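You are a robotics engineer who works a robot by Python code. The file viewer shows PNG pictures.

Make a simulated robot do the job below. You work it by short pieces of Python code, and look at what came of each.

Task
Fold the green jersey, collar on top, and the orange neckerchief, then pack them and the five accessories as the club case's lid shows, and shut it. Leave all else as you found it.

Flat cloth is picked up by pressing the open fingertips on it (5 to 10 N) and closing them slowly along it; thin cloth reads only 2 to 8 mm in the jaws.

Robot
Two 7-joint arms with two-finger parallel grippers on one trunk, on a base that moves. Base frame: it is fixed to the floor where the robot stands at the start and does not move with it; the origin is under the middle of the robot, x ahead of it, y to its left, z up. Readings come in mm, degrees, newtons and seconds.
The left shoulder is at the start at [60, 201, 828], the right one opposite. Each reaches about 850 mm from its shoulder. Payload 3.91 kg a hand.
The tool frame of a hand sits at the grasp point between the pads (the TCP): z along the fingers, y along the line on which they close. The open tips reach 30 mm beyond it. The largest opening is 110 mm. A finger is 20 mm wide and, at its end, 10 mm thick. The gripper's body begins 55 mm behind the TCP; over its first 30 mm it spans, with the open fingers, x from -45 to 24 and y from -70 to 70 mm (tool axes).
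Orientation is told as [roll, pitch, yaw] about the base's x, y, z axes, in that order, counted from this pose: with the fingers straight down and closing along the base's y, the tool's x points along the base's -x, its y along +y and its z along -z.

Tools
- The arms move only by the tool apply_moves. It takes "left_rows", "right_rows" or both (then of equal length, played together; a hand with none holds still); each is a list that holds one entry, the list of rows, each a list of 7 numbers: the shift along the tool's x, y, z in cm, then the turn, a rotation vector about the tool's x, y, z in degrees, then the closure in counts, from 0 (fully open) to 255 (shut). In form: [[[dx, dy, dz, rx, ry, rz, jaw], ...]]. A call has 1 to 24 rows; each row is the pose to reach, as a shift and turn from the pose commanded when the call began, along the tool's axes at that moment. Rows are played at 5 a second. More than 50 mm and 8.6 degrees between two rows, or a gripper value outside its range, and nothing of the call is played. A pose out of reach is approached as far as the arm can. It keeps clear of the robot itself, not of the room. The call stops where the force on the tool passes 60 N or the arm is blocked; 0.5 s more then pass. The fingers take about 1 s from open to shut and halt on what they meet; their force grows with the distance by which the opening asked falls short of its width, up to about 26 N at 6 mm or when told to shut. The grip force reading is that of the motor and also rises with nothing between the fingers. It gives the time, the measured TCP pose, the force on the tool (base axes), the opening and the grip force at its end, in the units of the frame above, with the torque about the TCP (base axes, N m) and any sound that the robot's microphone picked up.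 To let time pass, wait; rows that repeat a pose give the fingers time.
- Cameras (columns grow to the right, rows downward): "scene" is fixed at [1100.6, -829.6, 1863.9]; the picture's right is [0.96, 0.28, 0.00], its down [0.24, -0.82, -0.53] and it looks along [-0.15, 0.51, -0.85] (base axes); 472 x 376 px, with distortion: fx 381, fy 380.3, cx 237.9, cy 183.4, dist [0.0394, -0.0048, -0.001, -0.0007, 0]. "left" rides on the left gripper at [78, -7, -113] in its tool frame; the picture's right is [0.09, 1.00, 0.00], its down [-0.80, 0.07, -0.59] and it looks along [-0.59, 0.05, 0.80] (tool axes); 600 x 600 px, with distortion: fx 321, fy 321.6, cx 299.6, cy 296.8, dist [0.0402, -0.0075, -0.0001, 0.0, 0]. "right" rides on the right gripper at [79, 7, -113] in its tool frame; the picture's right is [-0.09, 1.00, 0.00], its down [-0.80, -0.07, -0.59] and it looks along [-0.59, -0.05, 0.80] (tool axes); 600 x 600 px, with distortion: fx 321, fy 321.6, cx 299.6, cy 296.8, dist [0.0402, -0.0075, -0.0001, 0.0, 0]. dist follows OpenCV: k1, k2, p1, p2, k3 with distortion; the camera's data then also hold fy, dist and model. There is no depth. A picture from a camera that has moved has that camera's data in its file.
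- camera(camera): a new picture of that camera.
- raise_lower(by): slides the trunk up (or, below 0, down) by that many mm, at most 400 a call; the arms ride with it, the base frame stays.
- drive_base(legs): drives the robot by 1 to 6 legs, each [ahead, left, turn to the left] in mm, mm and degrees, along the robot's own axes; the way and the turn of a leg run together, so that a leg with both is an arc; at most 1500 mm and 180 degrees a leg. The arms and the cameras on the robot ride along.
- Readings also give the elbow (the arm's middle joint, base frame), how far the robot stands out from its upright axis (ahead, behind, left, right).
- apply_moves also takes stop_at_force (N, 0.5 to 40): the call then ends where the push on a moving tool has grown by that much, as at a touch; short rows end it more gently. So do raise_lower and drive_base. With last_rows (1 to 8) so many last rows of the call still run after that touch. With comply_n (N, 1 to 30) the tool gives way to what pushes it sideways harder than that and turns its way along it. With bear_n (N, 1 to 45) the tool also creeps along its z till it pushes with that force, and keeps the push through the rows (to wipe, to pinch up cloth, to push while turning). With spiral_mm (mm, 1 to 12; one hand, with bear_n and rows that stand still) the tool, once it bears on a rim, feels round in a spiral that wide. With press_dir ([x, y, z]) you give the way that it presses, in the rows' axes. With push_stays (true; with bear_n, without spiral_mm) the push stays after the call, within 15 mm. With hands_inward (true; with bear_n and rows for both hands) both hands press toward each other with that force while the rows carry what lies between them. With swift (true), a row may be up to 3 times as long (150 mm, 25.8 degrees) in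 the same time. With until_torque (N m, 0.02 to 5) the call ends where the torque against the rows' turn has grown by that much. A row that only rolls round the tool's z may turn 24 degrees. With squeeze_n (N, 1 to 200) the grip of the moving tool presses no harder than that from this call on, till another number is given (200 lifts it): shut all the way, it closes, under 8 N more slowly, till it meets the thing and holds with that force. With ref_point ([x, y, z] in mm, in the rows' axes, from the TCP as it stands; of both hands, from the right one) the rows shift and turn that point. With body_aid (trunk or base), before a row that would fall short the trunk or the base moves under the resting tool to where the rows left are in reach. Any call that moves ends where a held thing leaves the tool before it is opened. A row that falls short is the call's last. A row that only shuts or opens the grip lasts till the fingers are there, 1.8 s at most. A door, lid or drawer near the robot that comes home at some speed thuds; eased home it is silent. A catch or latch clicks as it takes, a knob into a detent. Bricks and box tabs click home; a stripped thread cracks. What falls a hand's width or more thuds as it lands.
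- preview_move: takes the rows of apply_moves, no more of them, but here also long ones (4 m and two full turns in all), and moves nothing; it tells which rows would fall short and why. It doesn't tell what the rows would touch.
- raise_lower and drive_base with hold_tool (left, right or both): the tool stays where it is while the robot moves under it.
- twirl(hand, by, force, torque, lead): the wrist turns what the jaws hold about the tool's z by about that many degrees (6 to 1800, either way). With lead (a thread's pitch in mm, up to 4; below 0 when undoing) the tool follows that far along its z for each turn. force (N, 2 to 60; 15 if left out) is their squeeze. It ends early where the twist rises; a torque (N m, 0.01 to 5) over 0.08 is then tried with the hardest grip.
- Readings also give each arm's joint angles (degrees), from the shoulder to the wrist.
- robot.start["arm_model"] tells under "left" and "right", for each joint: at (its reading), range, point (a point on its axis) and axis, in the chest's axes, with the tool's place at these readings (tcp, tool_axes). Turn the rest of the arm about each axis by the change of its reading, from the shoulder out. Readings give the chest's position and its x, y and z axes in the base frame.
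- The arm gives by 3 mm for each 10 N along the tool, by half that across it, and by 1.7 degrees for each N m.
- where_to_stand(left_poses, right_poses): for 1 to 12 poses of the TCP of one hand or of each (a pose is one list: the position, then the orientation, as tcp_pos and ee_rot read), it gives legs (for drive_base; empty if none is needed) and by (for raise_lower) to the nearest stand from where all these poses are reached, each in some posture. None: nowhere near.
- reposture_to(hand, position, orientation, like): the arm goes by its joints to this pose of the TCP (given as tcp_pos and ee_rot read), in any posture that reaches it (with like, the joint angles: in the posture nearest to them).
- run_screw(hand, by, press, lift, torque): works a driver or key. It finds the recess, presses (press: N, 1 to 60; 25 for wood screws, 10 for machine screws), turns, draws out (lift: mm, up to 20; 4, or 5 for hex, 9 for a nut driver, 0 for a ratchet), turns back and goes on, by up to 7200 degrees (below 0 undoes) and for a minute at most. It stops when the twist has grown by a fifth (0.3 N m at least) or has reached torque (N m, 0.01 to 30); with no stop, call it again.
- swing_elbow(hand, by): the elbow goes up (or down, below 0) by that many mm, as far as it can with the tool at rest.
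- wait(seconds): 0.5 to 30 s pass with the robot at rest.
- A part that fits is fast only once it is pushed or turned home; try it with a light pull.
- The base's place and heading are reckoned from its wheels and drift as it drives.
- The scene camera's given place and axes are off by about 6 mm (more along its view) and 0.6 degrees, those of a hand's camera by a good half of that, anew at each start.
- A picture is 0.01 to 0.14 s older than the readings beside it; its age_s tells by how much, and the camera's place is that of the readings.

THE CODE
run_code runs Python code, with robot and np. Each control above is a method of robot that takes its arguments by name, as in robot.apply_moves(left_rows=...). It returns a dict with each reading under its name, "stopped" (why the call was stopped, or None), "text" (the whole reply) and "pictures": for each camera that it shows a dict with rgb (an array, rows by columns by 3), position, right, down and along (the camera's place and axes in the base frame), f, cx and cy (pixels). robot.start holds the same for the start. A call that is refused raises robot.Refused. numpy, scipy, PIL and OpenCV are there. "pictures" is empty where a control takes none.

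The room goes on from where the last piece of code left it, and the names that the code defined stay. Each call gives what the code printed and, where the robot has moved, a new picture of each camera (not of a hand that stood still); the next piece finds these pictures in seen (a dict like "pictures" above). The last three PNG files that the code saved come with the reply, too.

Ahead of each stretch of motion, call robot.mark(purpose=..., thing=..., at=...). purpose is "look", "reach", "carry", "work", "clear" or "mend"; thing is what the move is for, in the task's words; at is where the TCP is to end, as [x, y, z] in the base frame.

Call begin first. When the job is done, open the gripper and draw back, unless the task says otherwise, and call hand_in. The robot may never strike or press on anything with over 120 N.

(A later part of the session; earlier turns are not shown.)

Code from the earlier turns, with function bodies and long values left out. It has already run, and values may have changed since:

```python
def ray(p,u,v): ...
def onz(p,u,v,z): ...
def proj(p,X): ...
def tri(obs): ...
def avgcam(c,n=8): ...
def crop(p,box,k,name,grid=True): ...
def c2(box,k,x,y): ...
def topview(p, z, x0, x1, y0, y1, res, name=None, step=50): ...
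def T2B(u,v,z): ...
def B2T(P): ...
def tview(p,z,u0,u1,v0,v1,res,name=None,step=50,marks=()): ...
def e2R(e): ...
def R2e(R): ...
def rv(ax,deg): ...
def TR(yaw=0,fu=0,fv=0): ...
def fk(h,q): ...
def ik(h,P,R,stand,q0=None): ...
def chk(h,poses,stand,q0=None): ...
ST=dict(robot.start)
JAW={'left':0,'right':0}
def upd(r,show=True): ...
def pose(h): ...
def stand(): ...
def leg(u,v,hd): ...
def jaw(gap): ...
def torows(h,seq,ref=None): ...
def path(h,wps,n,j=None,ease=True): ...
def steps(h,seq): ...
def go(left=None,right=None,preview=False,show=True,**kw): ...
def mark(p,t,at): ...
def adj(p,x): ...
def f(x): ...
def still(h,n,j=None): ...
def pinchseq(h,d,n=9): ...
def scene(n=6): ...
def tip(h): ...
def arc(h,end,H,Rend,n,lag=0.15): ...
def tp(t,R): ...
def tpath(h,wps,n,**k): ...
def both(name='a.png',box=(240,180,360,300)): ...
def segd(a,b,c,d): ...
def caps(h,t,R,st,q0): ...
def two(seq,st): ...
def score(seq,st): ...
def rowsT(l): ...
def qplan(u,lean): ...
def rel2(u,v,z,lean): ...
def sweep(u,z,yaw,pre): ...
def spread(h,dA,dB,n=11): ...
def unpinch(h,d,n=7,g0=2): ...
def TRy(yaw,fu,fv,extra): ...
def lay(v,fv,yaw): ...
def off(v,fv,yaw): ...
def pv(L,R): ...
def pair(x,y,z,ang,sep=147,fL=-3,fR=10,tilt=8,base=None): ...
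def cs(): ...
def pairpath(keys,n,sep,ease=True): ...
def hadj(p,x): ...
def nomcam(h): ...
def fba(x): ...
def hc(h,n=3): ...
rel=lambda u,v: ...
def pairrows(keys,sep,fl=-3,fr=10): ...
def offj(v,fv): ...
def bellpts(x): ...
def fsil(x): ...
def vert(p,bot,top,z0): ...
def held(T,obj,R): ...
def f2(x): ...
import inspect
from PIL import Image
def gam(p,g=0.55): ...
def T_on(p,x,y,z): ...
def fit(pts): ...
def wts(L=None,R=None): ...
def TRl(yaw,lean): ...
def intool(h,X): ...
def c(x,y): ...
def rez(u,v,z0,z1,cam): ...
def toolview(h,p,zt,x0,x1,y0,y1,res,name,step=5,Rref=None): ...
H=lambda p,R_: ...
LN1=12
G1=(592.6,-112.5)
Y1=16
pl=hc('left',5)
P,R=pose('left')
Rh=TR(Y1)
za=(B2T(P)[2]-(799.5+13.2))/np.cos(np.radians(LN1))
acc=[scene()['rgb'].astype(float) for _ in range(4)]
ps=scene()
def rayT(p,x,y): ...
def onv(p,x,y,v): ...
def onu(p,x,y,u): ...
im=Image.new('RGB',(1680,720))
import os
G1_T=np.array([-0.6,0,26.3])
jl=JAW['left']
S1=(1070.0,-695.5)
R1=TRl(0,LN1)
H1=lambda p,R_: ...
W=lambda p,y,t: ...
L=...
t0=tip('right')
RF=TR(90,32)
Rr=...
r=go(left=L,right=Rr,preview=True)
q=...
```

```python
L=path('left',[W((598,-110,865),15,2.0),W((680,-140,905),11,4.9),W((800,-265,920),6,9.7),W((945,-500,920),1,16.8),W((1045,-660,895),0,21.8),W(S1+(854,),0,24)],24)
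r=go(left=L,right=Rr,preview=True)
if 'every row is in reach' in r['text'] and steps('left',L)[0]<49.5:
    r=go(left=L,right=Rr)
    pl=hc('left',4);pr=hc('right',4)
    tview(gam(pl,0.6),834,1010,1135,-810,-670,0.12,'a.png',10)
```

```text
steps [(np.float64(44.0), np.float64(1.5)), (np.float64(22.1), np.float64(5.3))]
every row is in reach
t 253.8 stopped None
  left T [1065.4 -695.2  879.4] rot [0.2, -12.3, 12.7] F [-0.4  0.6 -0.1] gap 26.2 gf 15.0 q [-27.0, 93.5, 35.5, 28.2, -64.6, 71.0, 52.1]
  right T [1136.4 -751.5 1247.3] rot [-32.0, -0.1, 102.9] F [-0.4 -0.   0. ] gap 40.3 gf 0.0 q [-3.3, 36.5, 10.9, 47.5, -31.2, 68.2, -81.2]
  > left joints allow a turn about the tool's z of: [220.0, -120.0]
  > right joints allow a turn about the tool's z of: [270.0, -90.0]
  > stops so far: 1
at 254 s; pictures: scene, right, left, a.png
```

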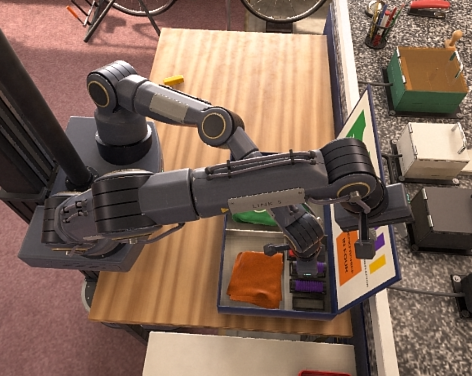

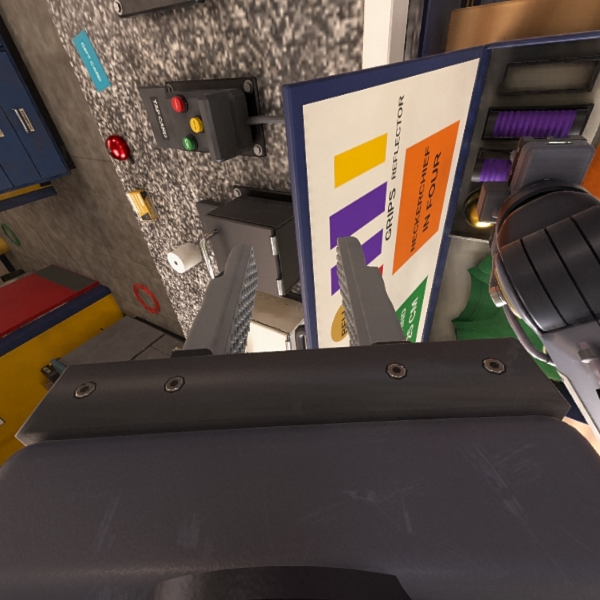

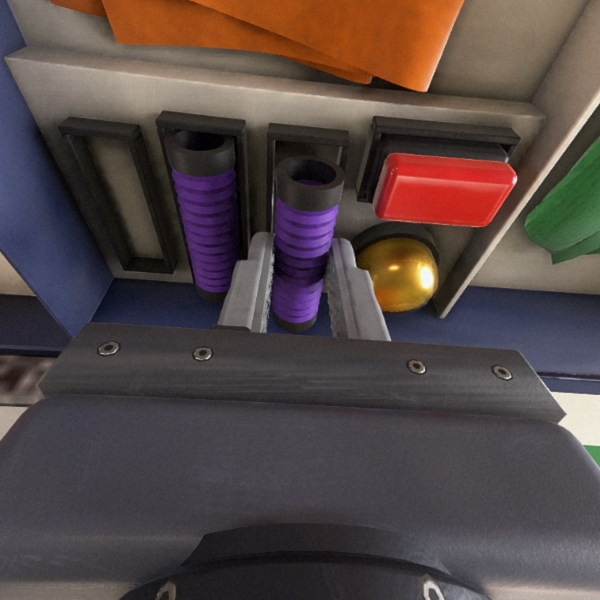

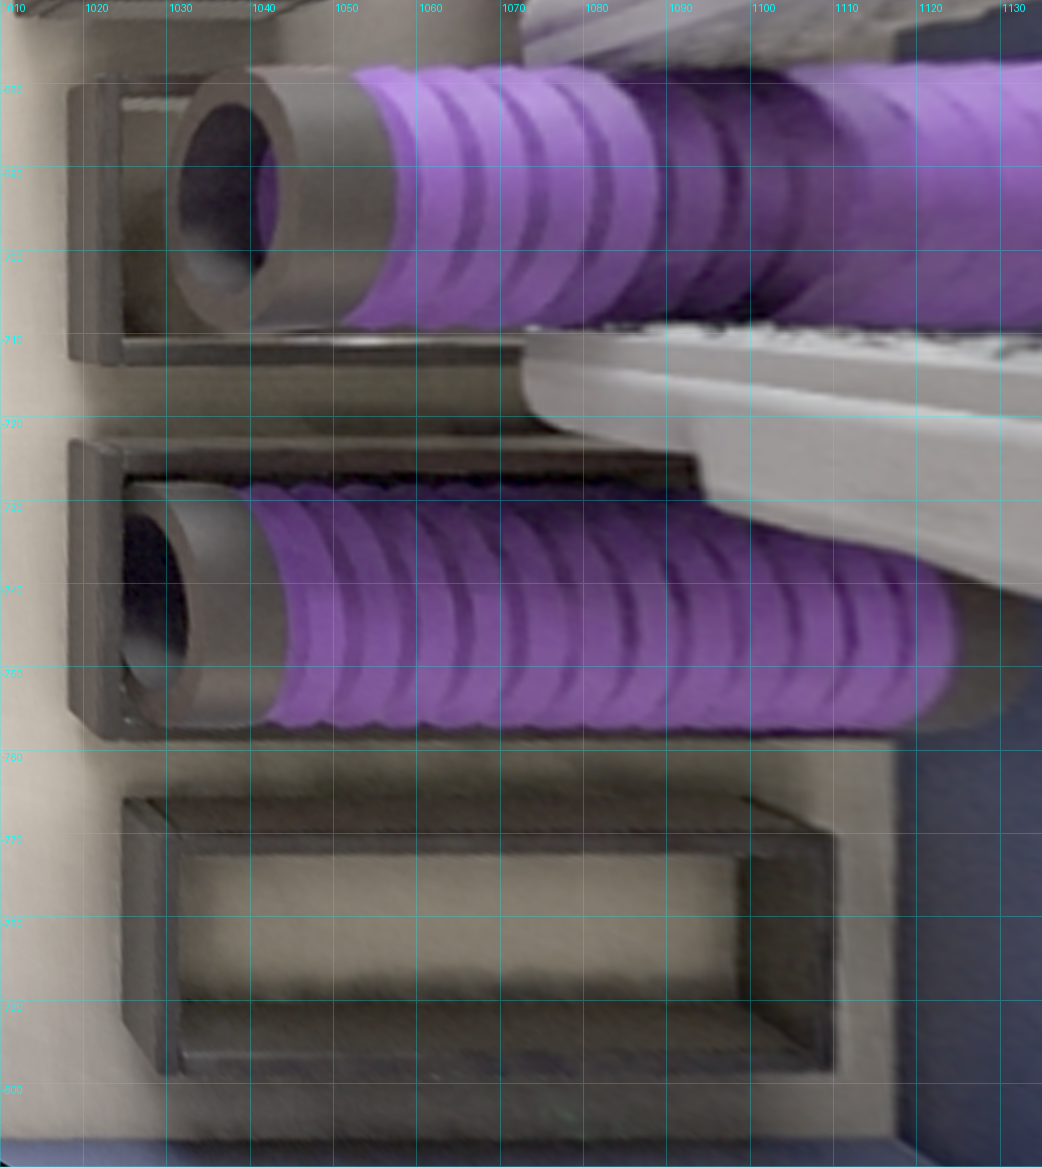

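```python
P,R=pose('left'); cur=B2T(P+R@G1_T); cam=B2T(pl['position']); e=rez(1037.7,-693.7,834,cur[2],cam); print(cur,cam,e)
S1=(cur[0]+(1026.2-e[0])*0.9,cur[1]+(-696.3-e[1]))
mark('carry','purple grip',H1(S1+(841,),R1))
L=[(T2B(*H1(S1+(z,),R1)),R1,jl) for z in (852,849.8,847.5,845.3,843.3,842,841.2)]
r=go(left=L,preview=True)
if 'every row is in reach' in r['text']:
    r=go(left=L,stop_at_force=6)
    P,R=pose('left'); print(B2T(P+R@G1_T),tip('left'))
    pl=hc('left',4)
    tview(gam(pl,0.6),834,1010,1135,-810,-670,0.15,'a.png',10)
```

```text
[1071.6 -695.1  853.8] [ 964.7 -703.6  973.4] [1027.3 -695.1]
steps [(np.float64(2.3), np.float64(0.4))]
every row is in reach
t 255.7 stopped None
  left T [1064.9 -696.4  866.5] rot [0.2, -11.7, 12.7] F [-0.1  0.4  0. ] gap 26.2 gf 15.2 q [-27.2, 95.4, 35.4, 26.1, -64.1, 70.8, 51.2]
  right T [1136.4 -751.6 1247.2] rot [-32.0, -0.1, 102.9] F [-0.7 -0.3 -0.2] gap 40.3 gf 0.0 q [-3.3, 36.5, 10.9, 47.5, -31.2, 68.2, -81.2]
  > left joints allow a turn about the tool's z of: [220.0, -120.0]
  > stops so far: 1
[1070.9 -696.3  840.9] [1071.  -696.3  837.1]
at 256 s; pictures: scene, left, a.png
```

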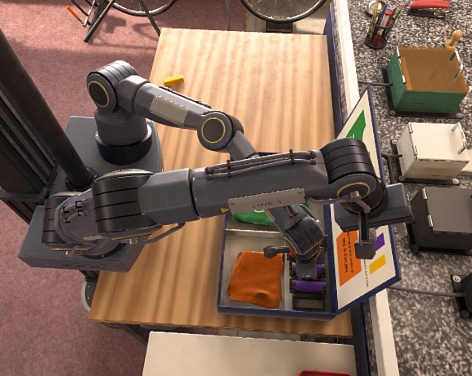

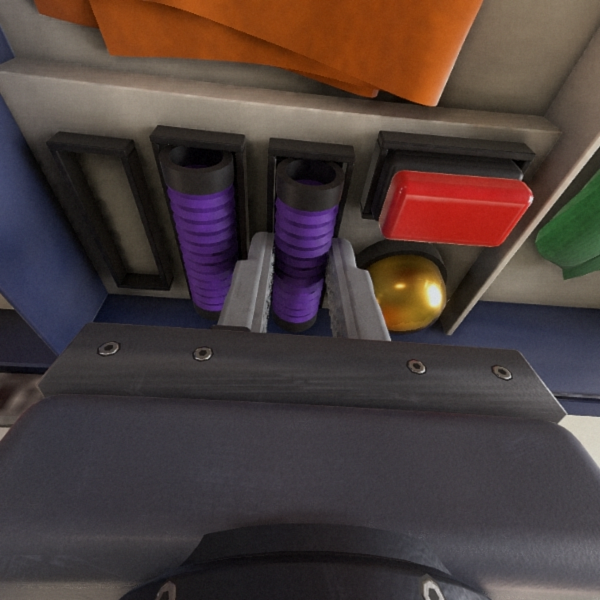

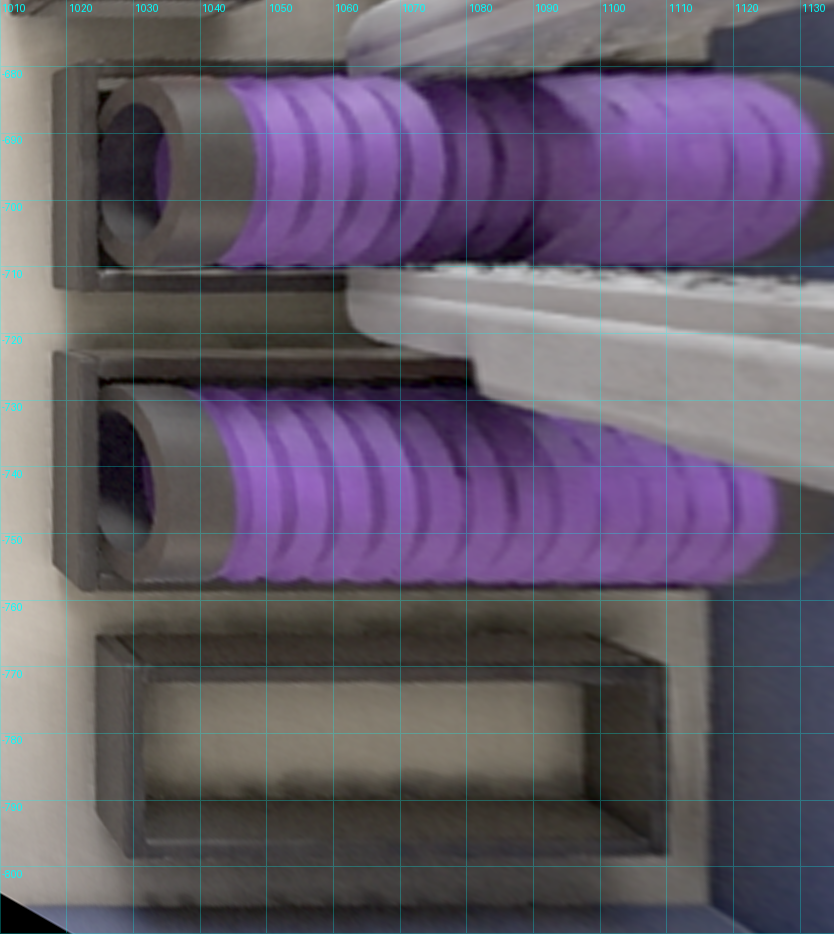

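```python
LN3=28; Y3=21; RFc=np.array([592.5,25.0]); ax=np.array([np.cos(np.radians(Y3)),np.sin(np.radians(Y3))])
G3=tuple(RFc-12*ax)
t0=tip('left')
Lw=[((t0[0]-3,t0[1],872),R1),((1020,-640,900),TRl(1,13)),((900,-400,915),TRl(6,17)),((760,-150,910),TRl(13,22)),((630,-5,890),TRl(19,27)),(G3+(862,),TRl(Y3,LN3)),(G3+(814,),TRl(Y3,LN3)),(G3+(880,),TRl(Y3,LN3)),((680,-40,915),TRl(17,LN3)),((800,-230,925),TRl(10,LN3)),((930,-520,925),TRl(3,LN3)),((1030,-740,905),TRl(0,LN3)),((1058,-784.3,860),TRl(0,LN3)),((1058,-784.3,839),TRl(0,LN3))]
txt=robot.preview_move(left_rows=[torows('left',rowsT(Lw))])['text'];print(txt)
```

```text
every row is in reach
at 256 s; pictures: scene
```

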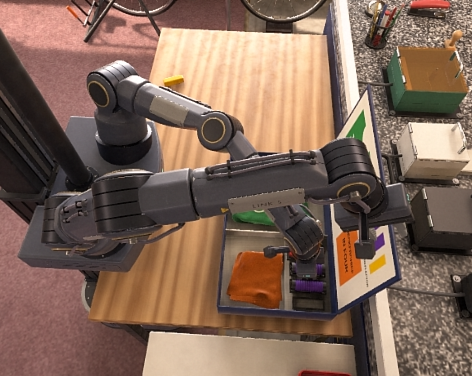

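```python
mark('clear','purple grip',tp((t0[0]-3,t0[1],872),R1))
r=go(left=still('left',2,jaw(33)))
pl=hc('left',3); tview(gam(pl,0.6),834,1010,1135,-810,-670,0.2,'a.png',10)
mark('reach','reflector',tp(G3+(858,),TRl(Y3,LN3)))
L=tpath('left',[((t0[0]-3,t0[1],872),R1,jaw(33),1.3),((1020,-640,900),TRl(1,13),jaw(35),3.6),((900,-400,915),TRl(6,17),jaw(38),10.2),((760,-150,910),TRl(13,22),jaw(41),17.2),((630,-5,890),TRl(19,27),jaw(42),22.1),(G3+(858,),TRl(Y3,LN3),jaw(42),24)],24)
r=go(left=L,preview=True)
if 'every row is in reach' in r['text'] and steps('left',L)[0]<49.5:
    r=go(left=L)
    pl=hc('left',4)
    tview(pl,800,535,665,-25,75,0.12,'b.png',10)
    crop(pl,(230,70,380,280),5,'c.png')
```

```text
t 256.4 stopped None
  left T [1064.3 -696.1  867.2] rot [0.3, -11.6, 12.7] F [-0.1  0.5  0.3] gap 33.1 gf 0.1 q [-27.2, 95.2, 35.3, 26.4, -64.1, 70.8, 51.3]
  right T [1136.3 -751.6 1247.3] rot [-32.0, -0.1, 102.9] F [-0.4 -0.  -0.5] gap 40.3 gf 0.1 q [-3.3, 36.5, 10.9, 47.5, -31.2, 68.2, -81.2]
  > left joints allow a turn about the tool's z of: [220.0, -120.0]
  > stops so far: 1
steps [(np.float64(45.3), np.float64(1.7))]
every row is in reach
t 262.7 stopped None
  left T [571.4  17.4 878.5] rot [-0.3, -28.2, 33.5] F [-0.6  0.7  0. ] gap 42.2 gf 0.1 q [130.7, 26.4, 39.2, 124.9, -120.2, -16.3, 42.2]
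  right T [1136.3 -749.4 1247.5] rot [-32.0, 0.0, 102.9] F [-0.3 -0.1 -0.1] gap 40.3 gf 0.1 q [-3.3, 37.0, 10.9, 46.8, -31.2, 68.4, -81.4]
  > left joints allow a turn about the tool's z of: [210.0, -140.0]
  > stops so far: 1
at 263 s; pictures: scene, left, a.png, b.png, c.png
```

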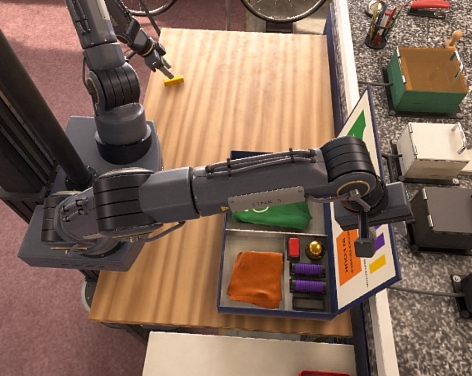

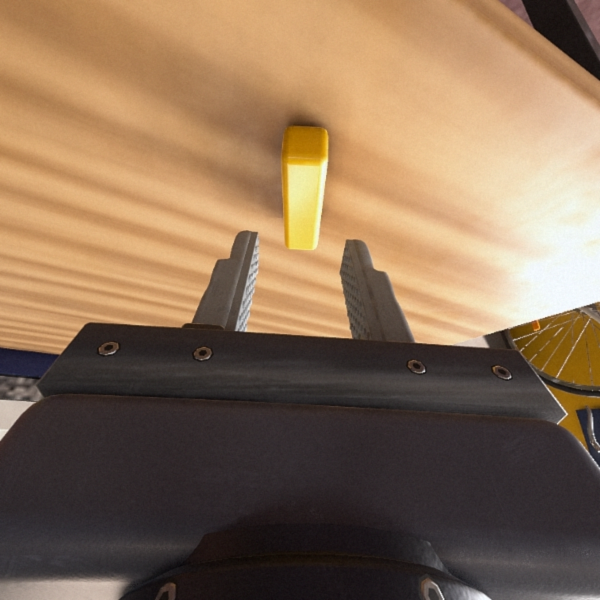

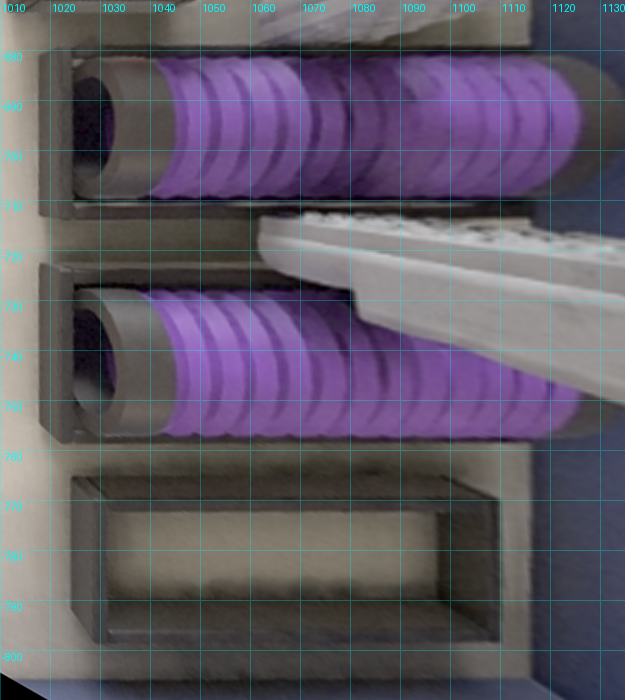

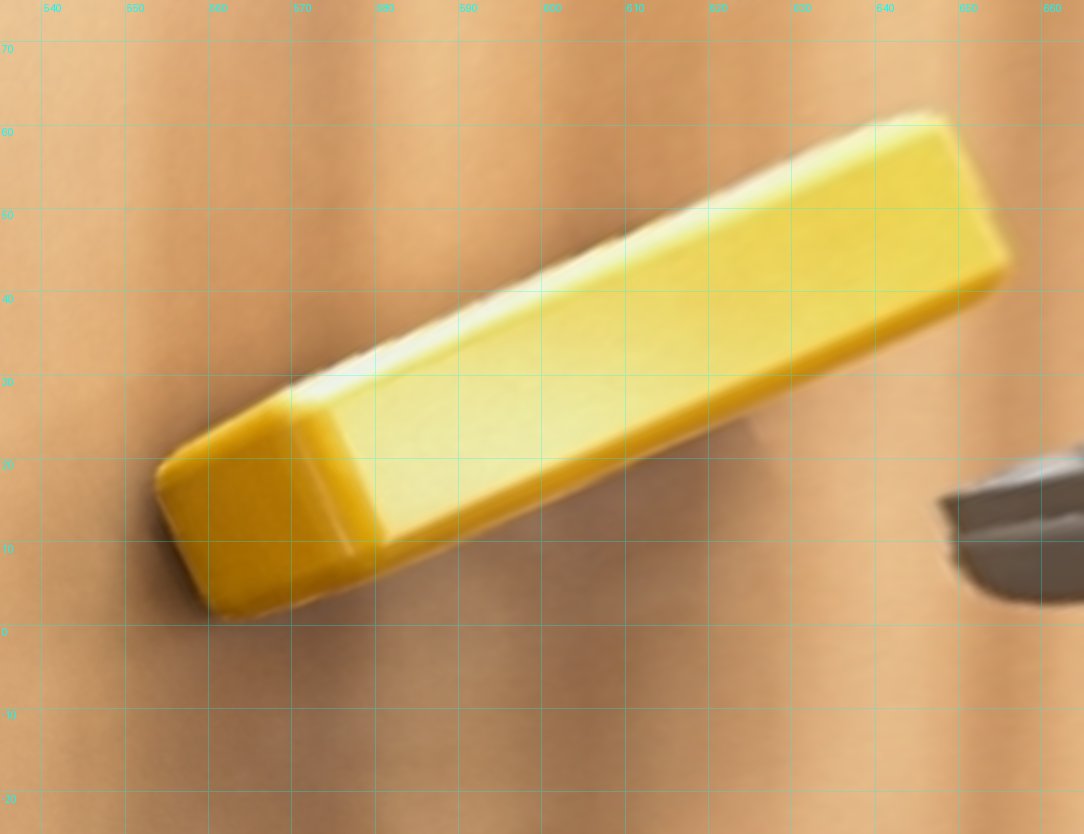

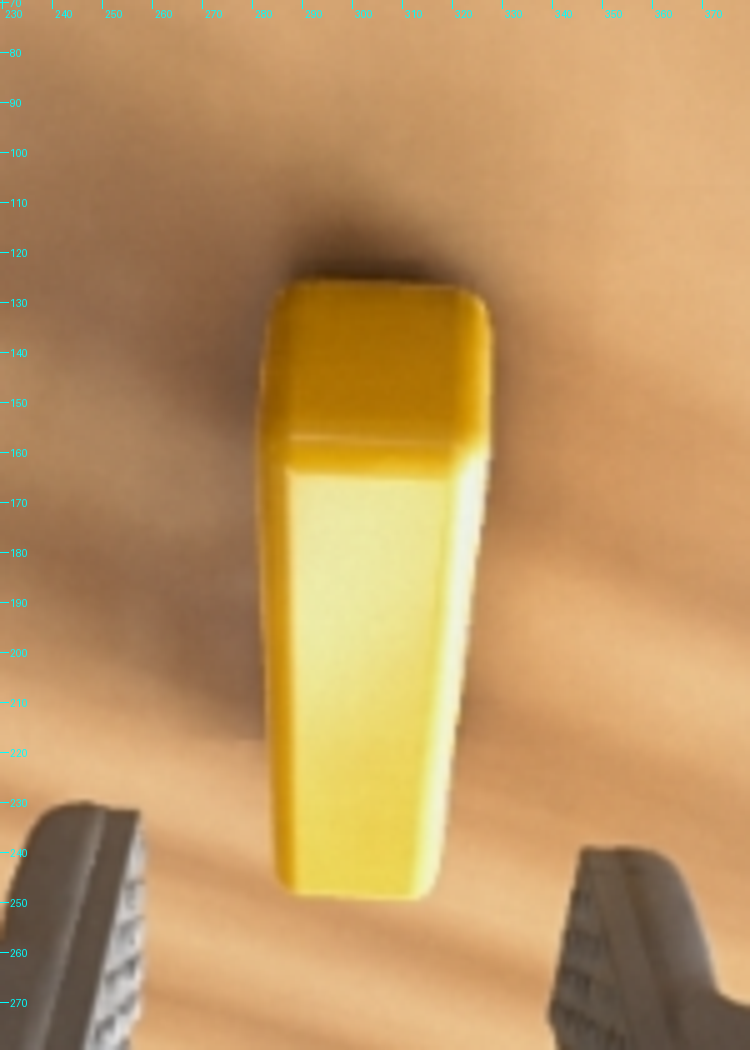

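```python
rc=robot.camera('left'); print(rc['text'][:600]); print([k for k in rc])
print(B2T(pl['position']), B2T(rc['pictures']['left']['position']))
P,R=pose('left'); print(B2T(P+R@np.array([78,-7,-113])))
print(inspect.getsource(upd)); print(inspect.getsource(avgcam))
```

```text
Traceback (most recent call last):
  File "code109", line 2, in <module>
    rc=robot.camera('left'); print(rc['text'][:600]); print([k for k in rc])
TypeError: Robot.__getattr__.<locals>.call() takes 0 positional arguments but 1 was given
at 263 s; pictures: none, as the robot has not moved
```

```python
rc=robot.camera(camera='left'); print(rc['text'][:900]); print([k for k in rc])
print(B2T(pl['position']), B2T(rc['pictures']['left']['position']))
P,R=pose('left'); print(B2T(P+R@np.array([78,-7,-113])))
```

```text
taken
['stopped', 'text', 'taken', 'pictures']
[459.3 -33.5 941.2] [459.6 -32.3 940.7]
[459.6 -32.2 941.3]
at 263 s; pictures: none, as the robot has not moved
```

```python
Y3=24.2; ax=np.array([np.cos(np.radians(Y3)),np.sin(np.radians(Y3))]); RFc=np.array([556.5,10.0])+36.5*ax; G3=tuple(RFc-11*ax); print(G3)
Lw=[(G3+(812,),TRl(Y3,LN3)),(G3+(880,),TRl(Y3,LN3)),((680,-40,915),TRl(17,LN3)),((800,-230,925),TRl(10,LN3)),((930,-520,925),TRl(3,LN3)),((1030,-740,905),TRl(0,LN3)),((1059,-784.3,860),TRl(0,LN3)),((1059,-784.3,839),TRl(0,LN3))]
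txt=robot.preview_move(left_rows=[torows('left',rowsT(Lw))])['text'];print(txt)
if 'every row is in reach' in txt:
    mark('reach','reflector',tp(G3+(812,),TRl(Y3,LN3)))
    r=go(left=tpath('left',[(G3+(834,),TRl(Y3,LN3),jaw(40),2),(G3+(812,),TRl(Y3,LN3),jaw(38),5)],5))
    print(tip('left'))
    pl=hc('left',4)
    P,R=pose('left'); za=(B2T(P)[2]-799.5)/np.cos(np.radians(LN3)); print(za)
    toolview('left',pl,za,-70,70,-30,30,0.12,'a.png',Rref=TR(Y3))
```

```text
(np.float64(579.759062962393), np.float64(20.453037362960103))
every row is in reach
t 264.4 stopped None
  left T [566.2  14.8 838.4] rot [-0.3, -28.1, 37.0] F [-0.5  0.7  0. ] gap 39.1 gf 0.0 q [127.5, 34.4, 35.6, 124.5, -92.7, -12.1, 13.7]
  right T [1136.3 -749.4 1247.6] rot [-32.0, 0.0, 102.9] F [-0.5  0.  -0.2] gap 40.3 gf 0.1 q [-3.4, 37.0, 10.9, 46.7, -31.2, 68.5, -81.4]
  > left joints allow a turn about the tool's z of: [190.0, -160.0]
  > stops so far: 1
[579.1  20.4 811.9]
44.0569749718036
at 264 s; pictures: scene, left, a.png
```

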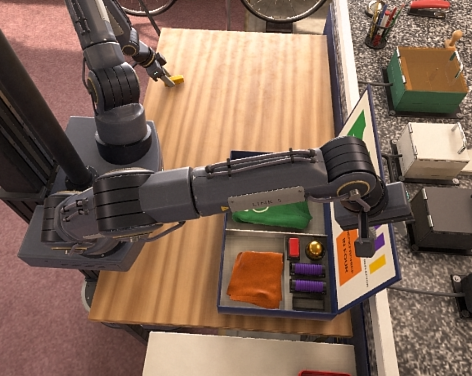

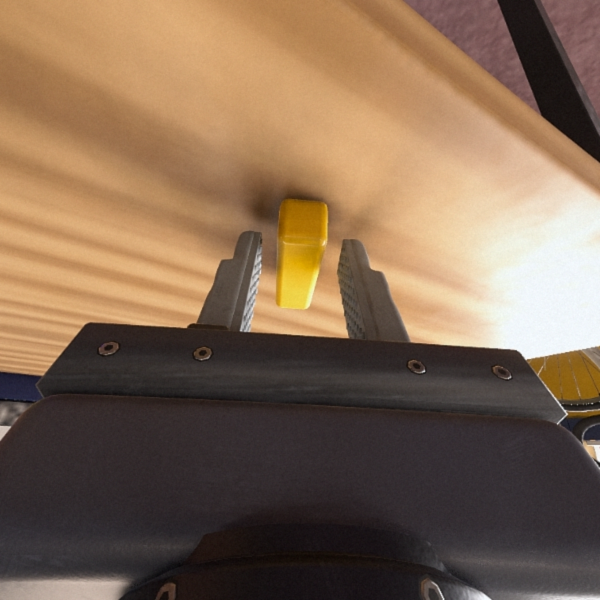

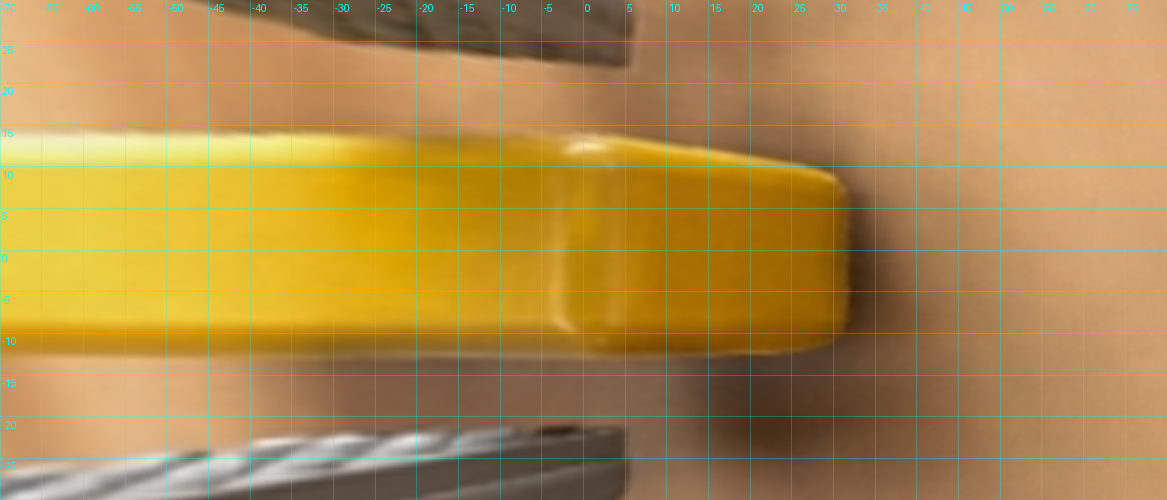

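```python
r=go(left=still('left',2,255),squeeze_n=18)
pl=hc('left',4)
P,R=pose('left'); za=(B2T(P)[2]-799.5)/np.cos(np.radians(LN3))
toolview('left',pl,za,-10,50,-20,20,0.07,'a.png',Rref=TR(Y3))
RF_T=R.T@(R[:,2]*za+TR(Y3)[:,0]*(-4.2)); print(RF_T)
jl=JAW['left']; R3=TRl(0,LN3)
H3=lambda p,R_:held(RF_T,p,R_)
S3=(1069.7,-783.0)
W=lambda p,y,t:(H3(p,TRl(y,LN3)),TRl(y,LN3),jl,t)
L=path('left',[W((596,22,850),23.5,1.6),W((685,-45,900),18,4.7),W((810,-235,915),11,10.2),W((940,-520,915),4,17.7),W((1035,-725,898),0.5,23.2),W(S3+(868,),0,25)],24,ease=False)
print(steps('left',L))
r=go(left=L,preview=True)
if 'every row is in reach' in r['text'] and steps('left',L)[0]<49.7 and 15<ST['left_finger_gap']<25:
    mark('carry','reflector',H3(S3+(868,),R3))
    r=go(left=L)
    pl=hc('left',4)
    P,R=pose('left'); print(B2T(P+R@RF_T),tip('left'))
    tview(gam(pl,0.6),834,1010,1135,-830,-720,0.12,'b.png',10)
```

```text
t 265.7 stopped None
  left T [565.9  14.3 838.4] rot [-0.4, -27.8, 37.1] F [-0.6  0.8  0. ] gap 21.3 gf 16.8 q [127.3, 34.3, 35.4, 124.6, -93.2, -11.9, 14.3]
  right T [1136.3 -749.4 1247.5] rot [-32.0, 0.0, 102.9] F [-0.5 -0.1 -0.2] gap 40.3 gf 0.1 q [-3.4, 37.0, 10.9, 46.7, -31.2, 68.5, -81.4]
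  > left joints allow a turn about the tool's z of: [190.0, -160.0]
  > stops so far: 1
[-3.7 -0.  46. ]
(np.float64(48.0), np.float64(1.8))
steps [(np.float64(48.0), np.float64(1.8))]
every row is in reach
t 271.6 stopped None
  left T [1044.3 -785.3  902.6] rot [0.6, -28.1, 12.3] F [-0.4  0.8  0.1] gap 21.3 gf 17.0 q [-39.9, 97.7, 31.4, 22.6, 106.7, -66.0, -115.7]
  right T [1136.2 -751.7 1247.5] rot [-32.0, -0.1, 102.9] F [-0.5  0.3 -0.5] gap 40.3 gf 0.0 q [-3.5, 36.6, 10.9, 47.2, -31.2, 68.4, -81.2]
  > left joints allow a turn about the tool's z of: [50.0, -290.0]
  > stops so far: 1
[1069.3 -785.   863.8] [1058.5 -785.1  876.1]
at 272 s; pictures: scene, left, a.png, b.png
```

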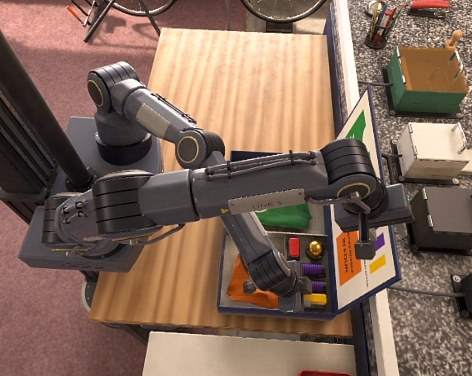

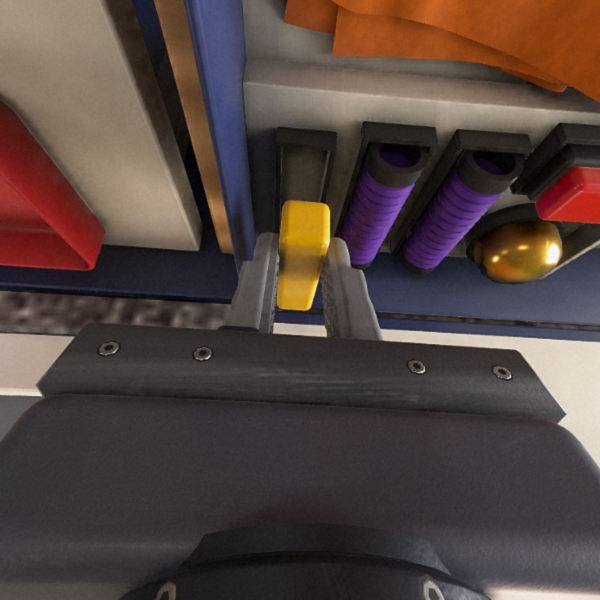

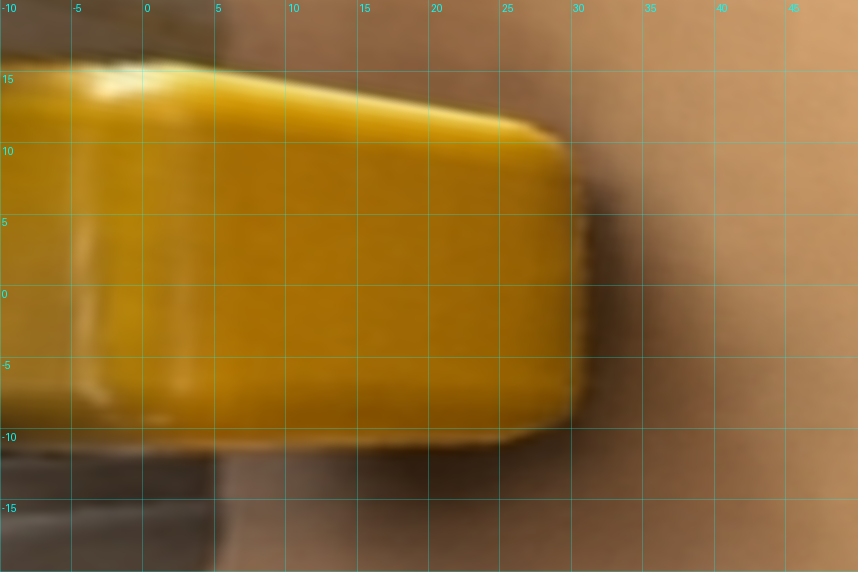

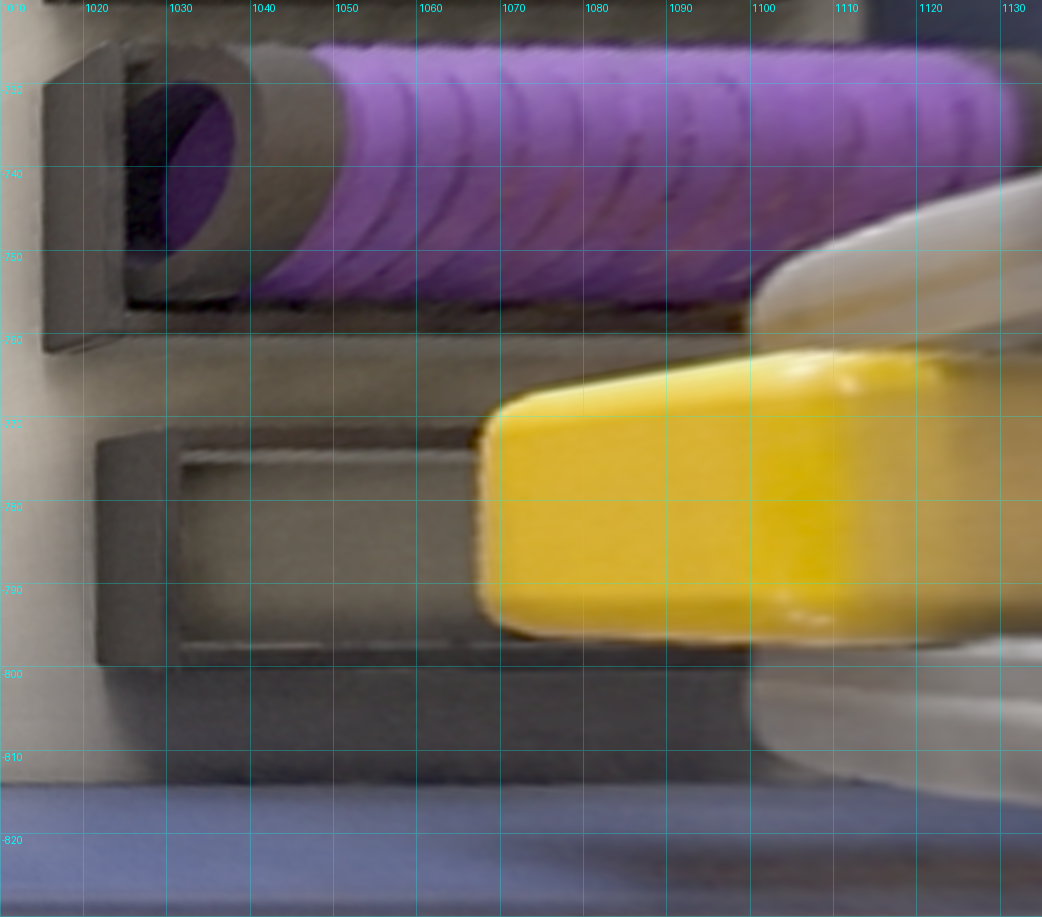

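```python
P,R=pose('left'); cur=B2T(P+R@RF_T); cam=B2T(pl['position']); e=rez(1067.2,-782.3,834,cur[2],cam); print(cur,cam,e)
S3=(cur[0]+(1034.3-e[0]),cur[1]+(-785.9-e[1])*0.9)
mark('carry','reflector',H3(S3+(827.3,),R3))
L=[(T2B(*H3(S3+(z,),R3)),R3,jl) for z in (859,854,849,844,840,837,834.5,832,830,828.5,827.5)]
r=go(left=L,preview=True)
if 'every row is in reach' in r['text']:
    r=go(left=L,stop_at_force=6)
    P,R=pose('left'); print(B2T(P+R@RF_T),tip('left'))
    pl=hc('left',4)
    tview(gam(pl,0.6),834,1010,1135,-830,-740,0.12,'b.png',10)
```

```text
[1069.3 -785.   863.8] [ 921.7 -793.7  965.3] [1034.2 -784.9]
steps [(np.float64(5.0), np.float64(0.5))]
every row is in reach
t 274.9 stopped None
  left T [1044.3 -785.2  866.1] rot [-0.2, -28.2, 12.7] F [ 0.  -1.2  0.1] gap 21.3 gf 17.0 q [-39.0, 101.0, 31.1, 22.1, 105.6, -62.7, -114.2]
  right T [1136.5 -751.7 1247.2] rot [-32.0, -0.1, 102.9] F [-0.3  0.2 -0.1] gap 40.3 gf 0.1 q [-3.4, 36.6, 10.9, 47.2, -31.2, 68.4, -81.2]
  > left joints allow a turn about the tool's z of: [50.0, -290.0]
  > stops so far: 1
[1069.3 -785.3  827.3] [1058.4 -785.3  839.7]
at 275 s; pictures: scene, left, b.png
```

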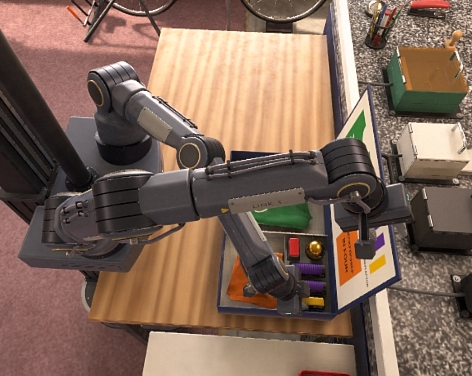

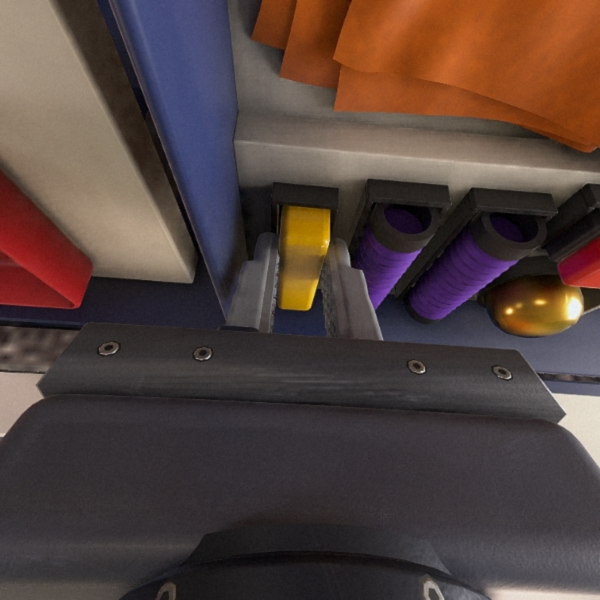

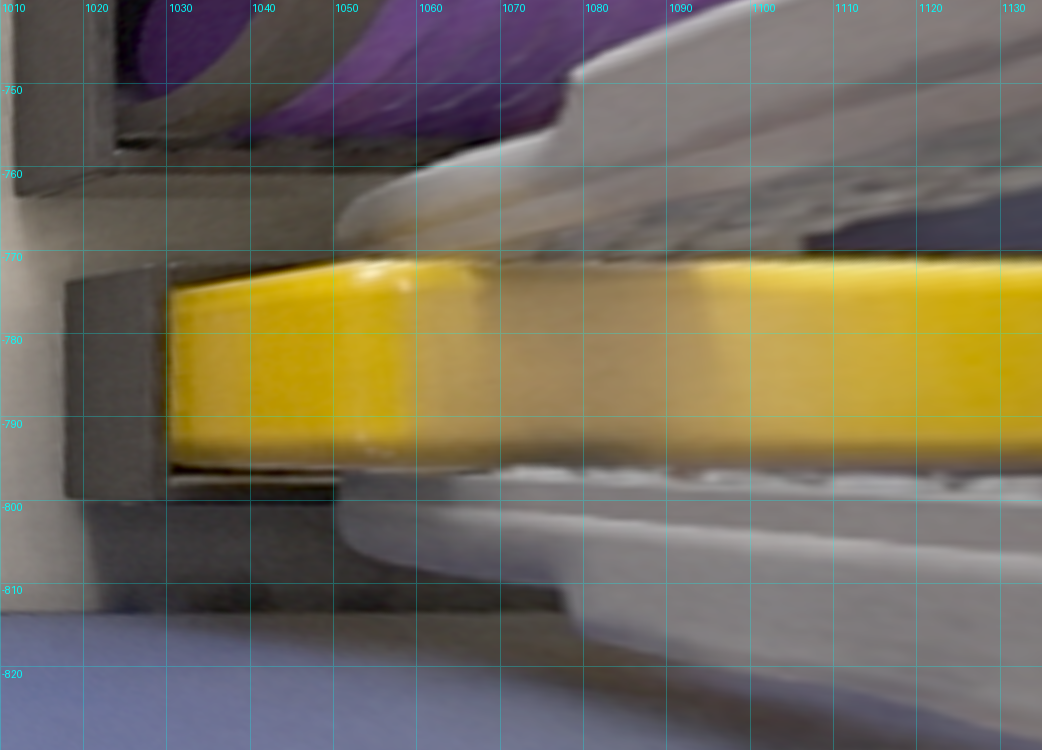

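```python
pr=hc('right',5)
crop(gam(pr,0.6),(265,65,325,125),12,'a.png'); crop(gam(pr,0.5),(460,20,520,80),12,'b.png')
acc=[scene()['rgb'].astype(float) for _ in range(4)]
ps=scene(); ps['rgb']=np.mean(acc,0).astype(np.uint8)
im=Image.new('RGB',(1440,720)); [im.paste(Image.open(n),(720*i,0)) for i,n in enumerate(('a.png','b.png'))]; os.remove('a.png');os.remove('b.png'); im.save('d.png')
crop(gam(ps,0.6),(310,255,410,330),12,'c.png')
print(B2T(pr['position']))
```

```text
[1073. -831. 1335.]
at 275 s; pictures: d.png, c.png
```

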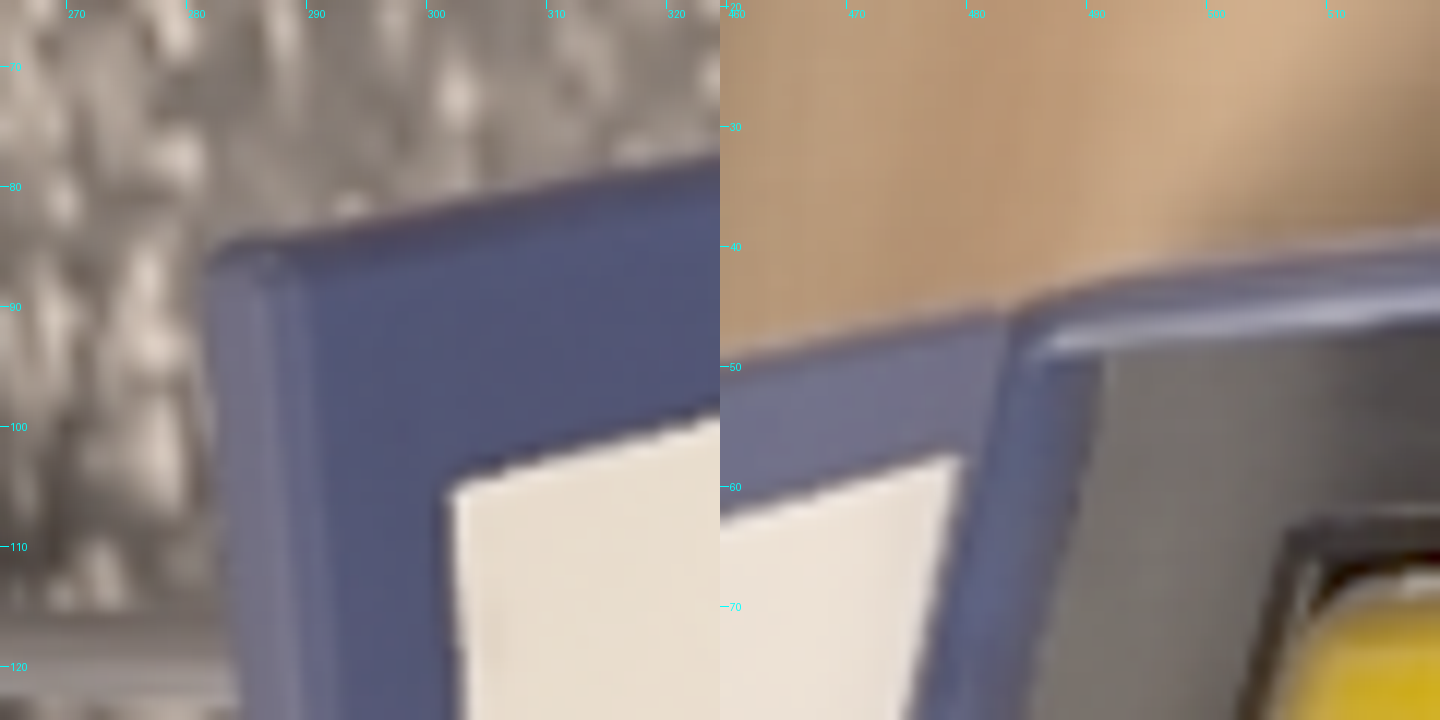

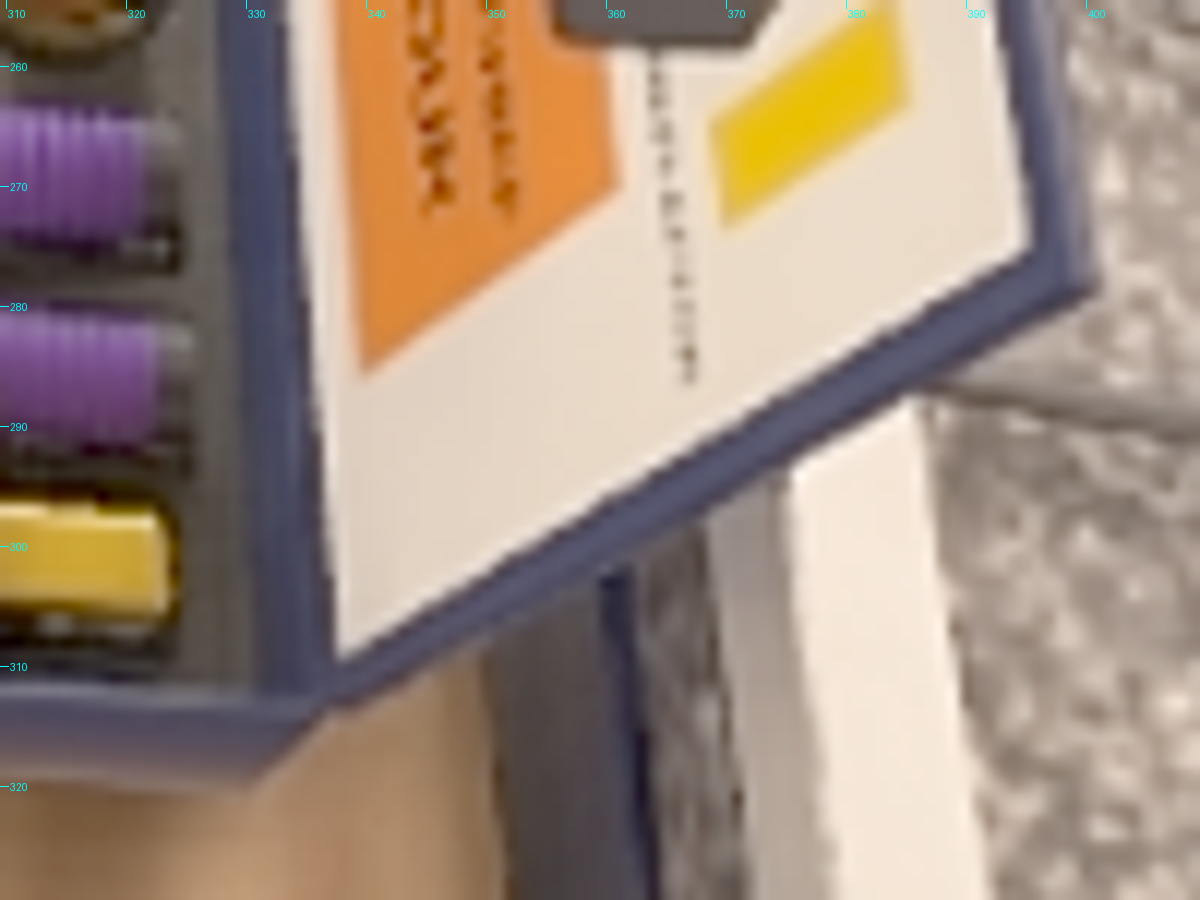

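```python
def T3(obs):
    X,e=tri(obs);return B2T(X),e
A,e=T3([(pr,302,105.3),(ps,395.4,275.3)]);print('label top right',A,e)
Bq,e=T3([(pr,480,57.2),(ps,337.6,310.0)]);print('label bottom right',Bq,e)
C,e=T3([(pr,281.3,85),(ps,401.3,278.6)]);print('outer top corner',C,e)
D,e=T3([(pr,288,85),(ps,398.3,278.8)]);print('inner top corner',D,e)
E,e=T3([(pr,483.3,45.3),(ps,337,313.6)]);print('hinge corner',E,e)
print('angle',np.degrees(np.arctan2(A[2]-Bq[2],-(A[0]-Bq[0]))), np.linalg.norm(D-E), np.linalg.norm(A-Bq))
print('hinge on z872',T_on(pr,483.3,45.3,872),T_on(ps,337,313.6,872))
print('front corner',T_on(ps,217.5,306,872))
```

```text
label top right [1190.8 -807.8 1142.6] [2.4, 2.4]
label bottom right [1143.2 -809.3  849. ] [1.7, 1.7]
outer top corner [1193.9 -819.2 1158.3] [2.0, 2.0]
inner top corner [1189.  -819.4 1158.2] [2.6, 2.6]
hinge corner [1141.6 -819.   849.8] [0.8, 0.8]
angle 99.21131568179348 312.0340080703636 297.35440966930196
hinge on z872 [1137.8 -819.2  872. ] [1137.  -824.5  872. ]
front corner [ 837.4 -823.4  872. ]
at 275 s; pictures: none, as the robot has not moved
```

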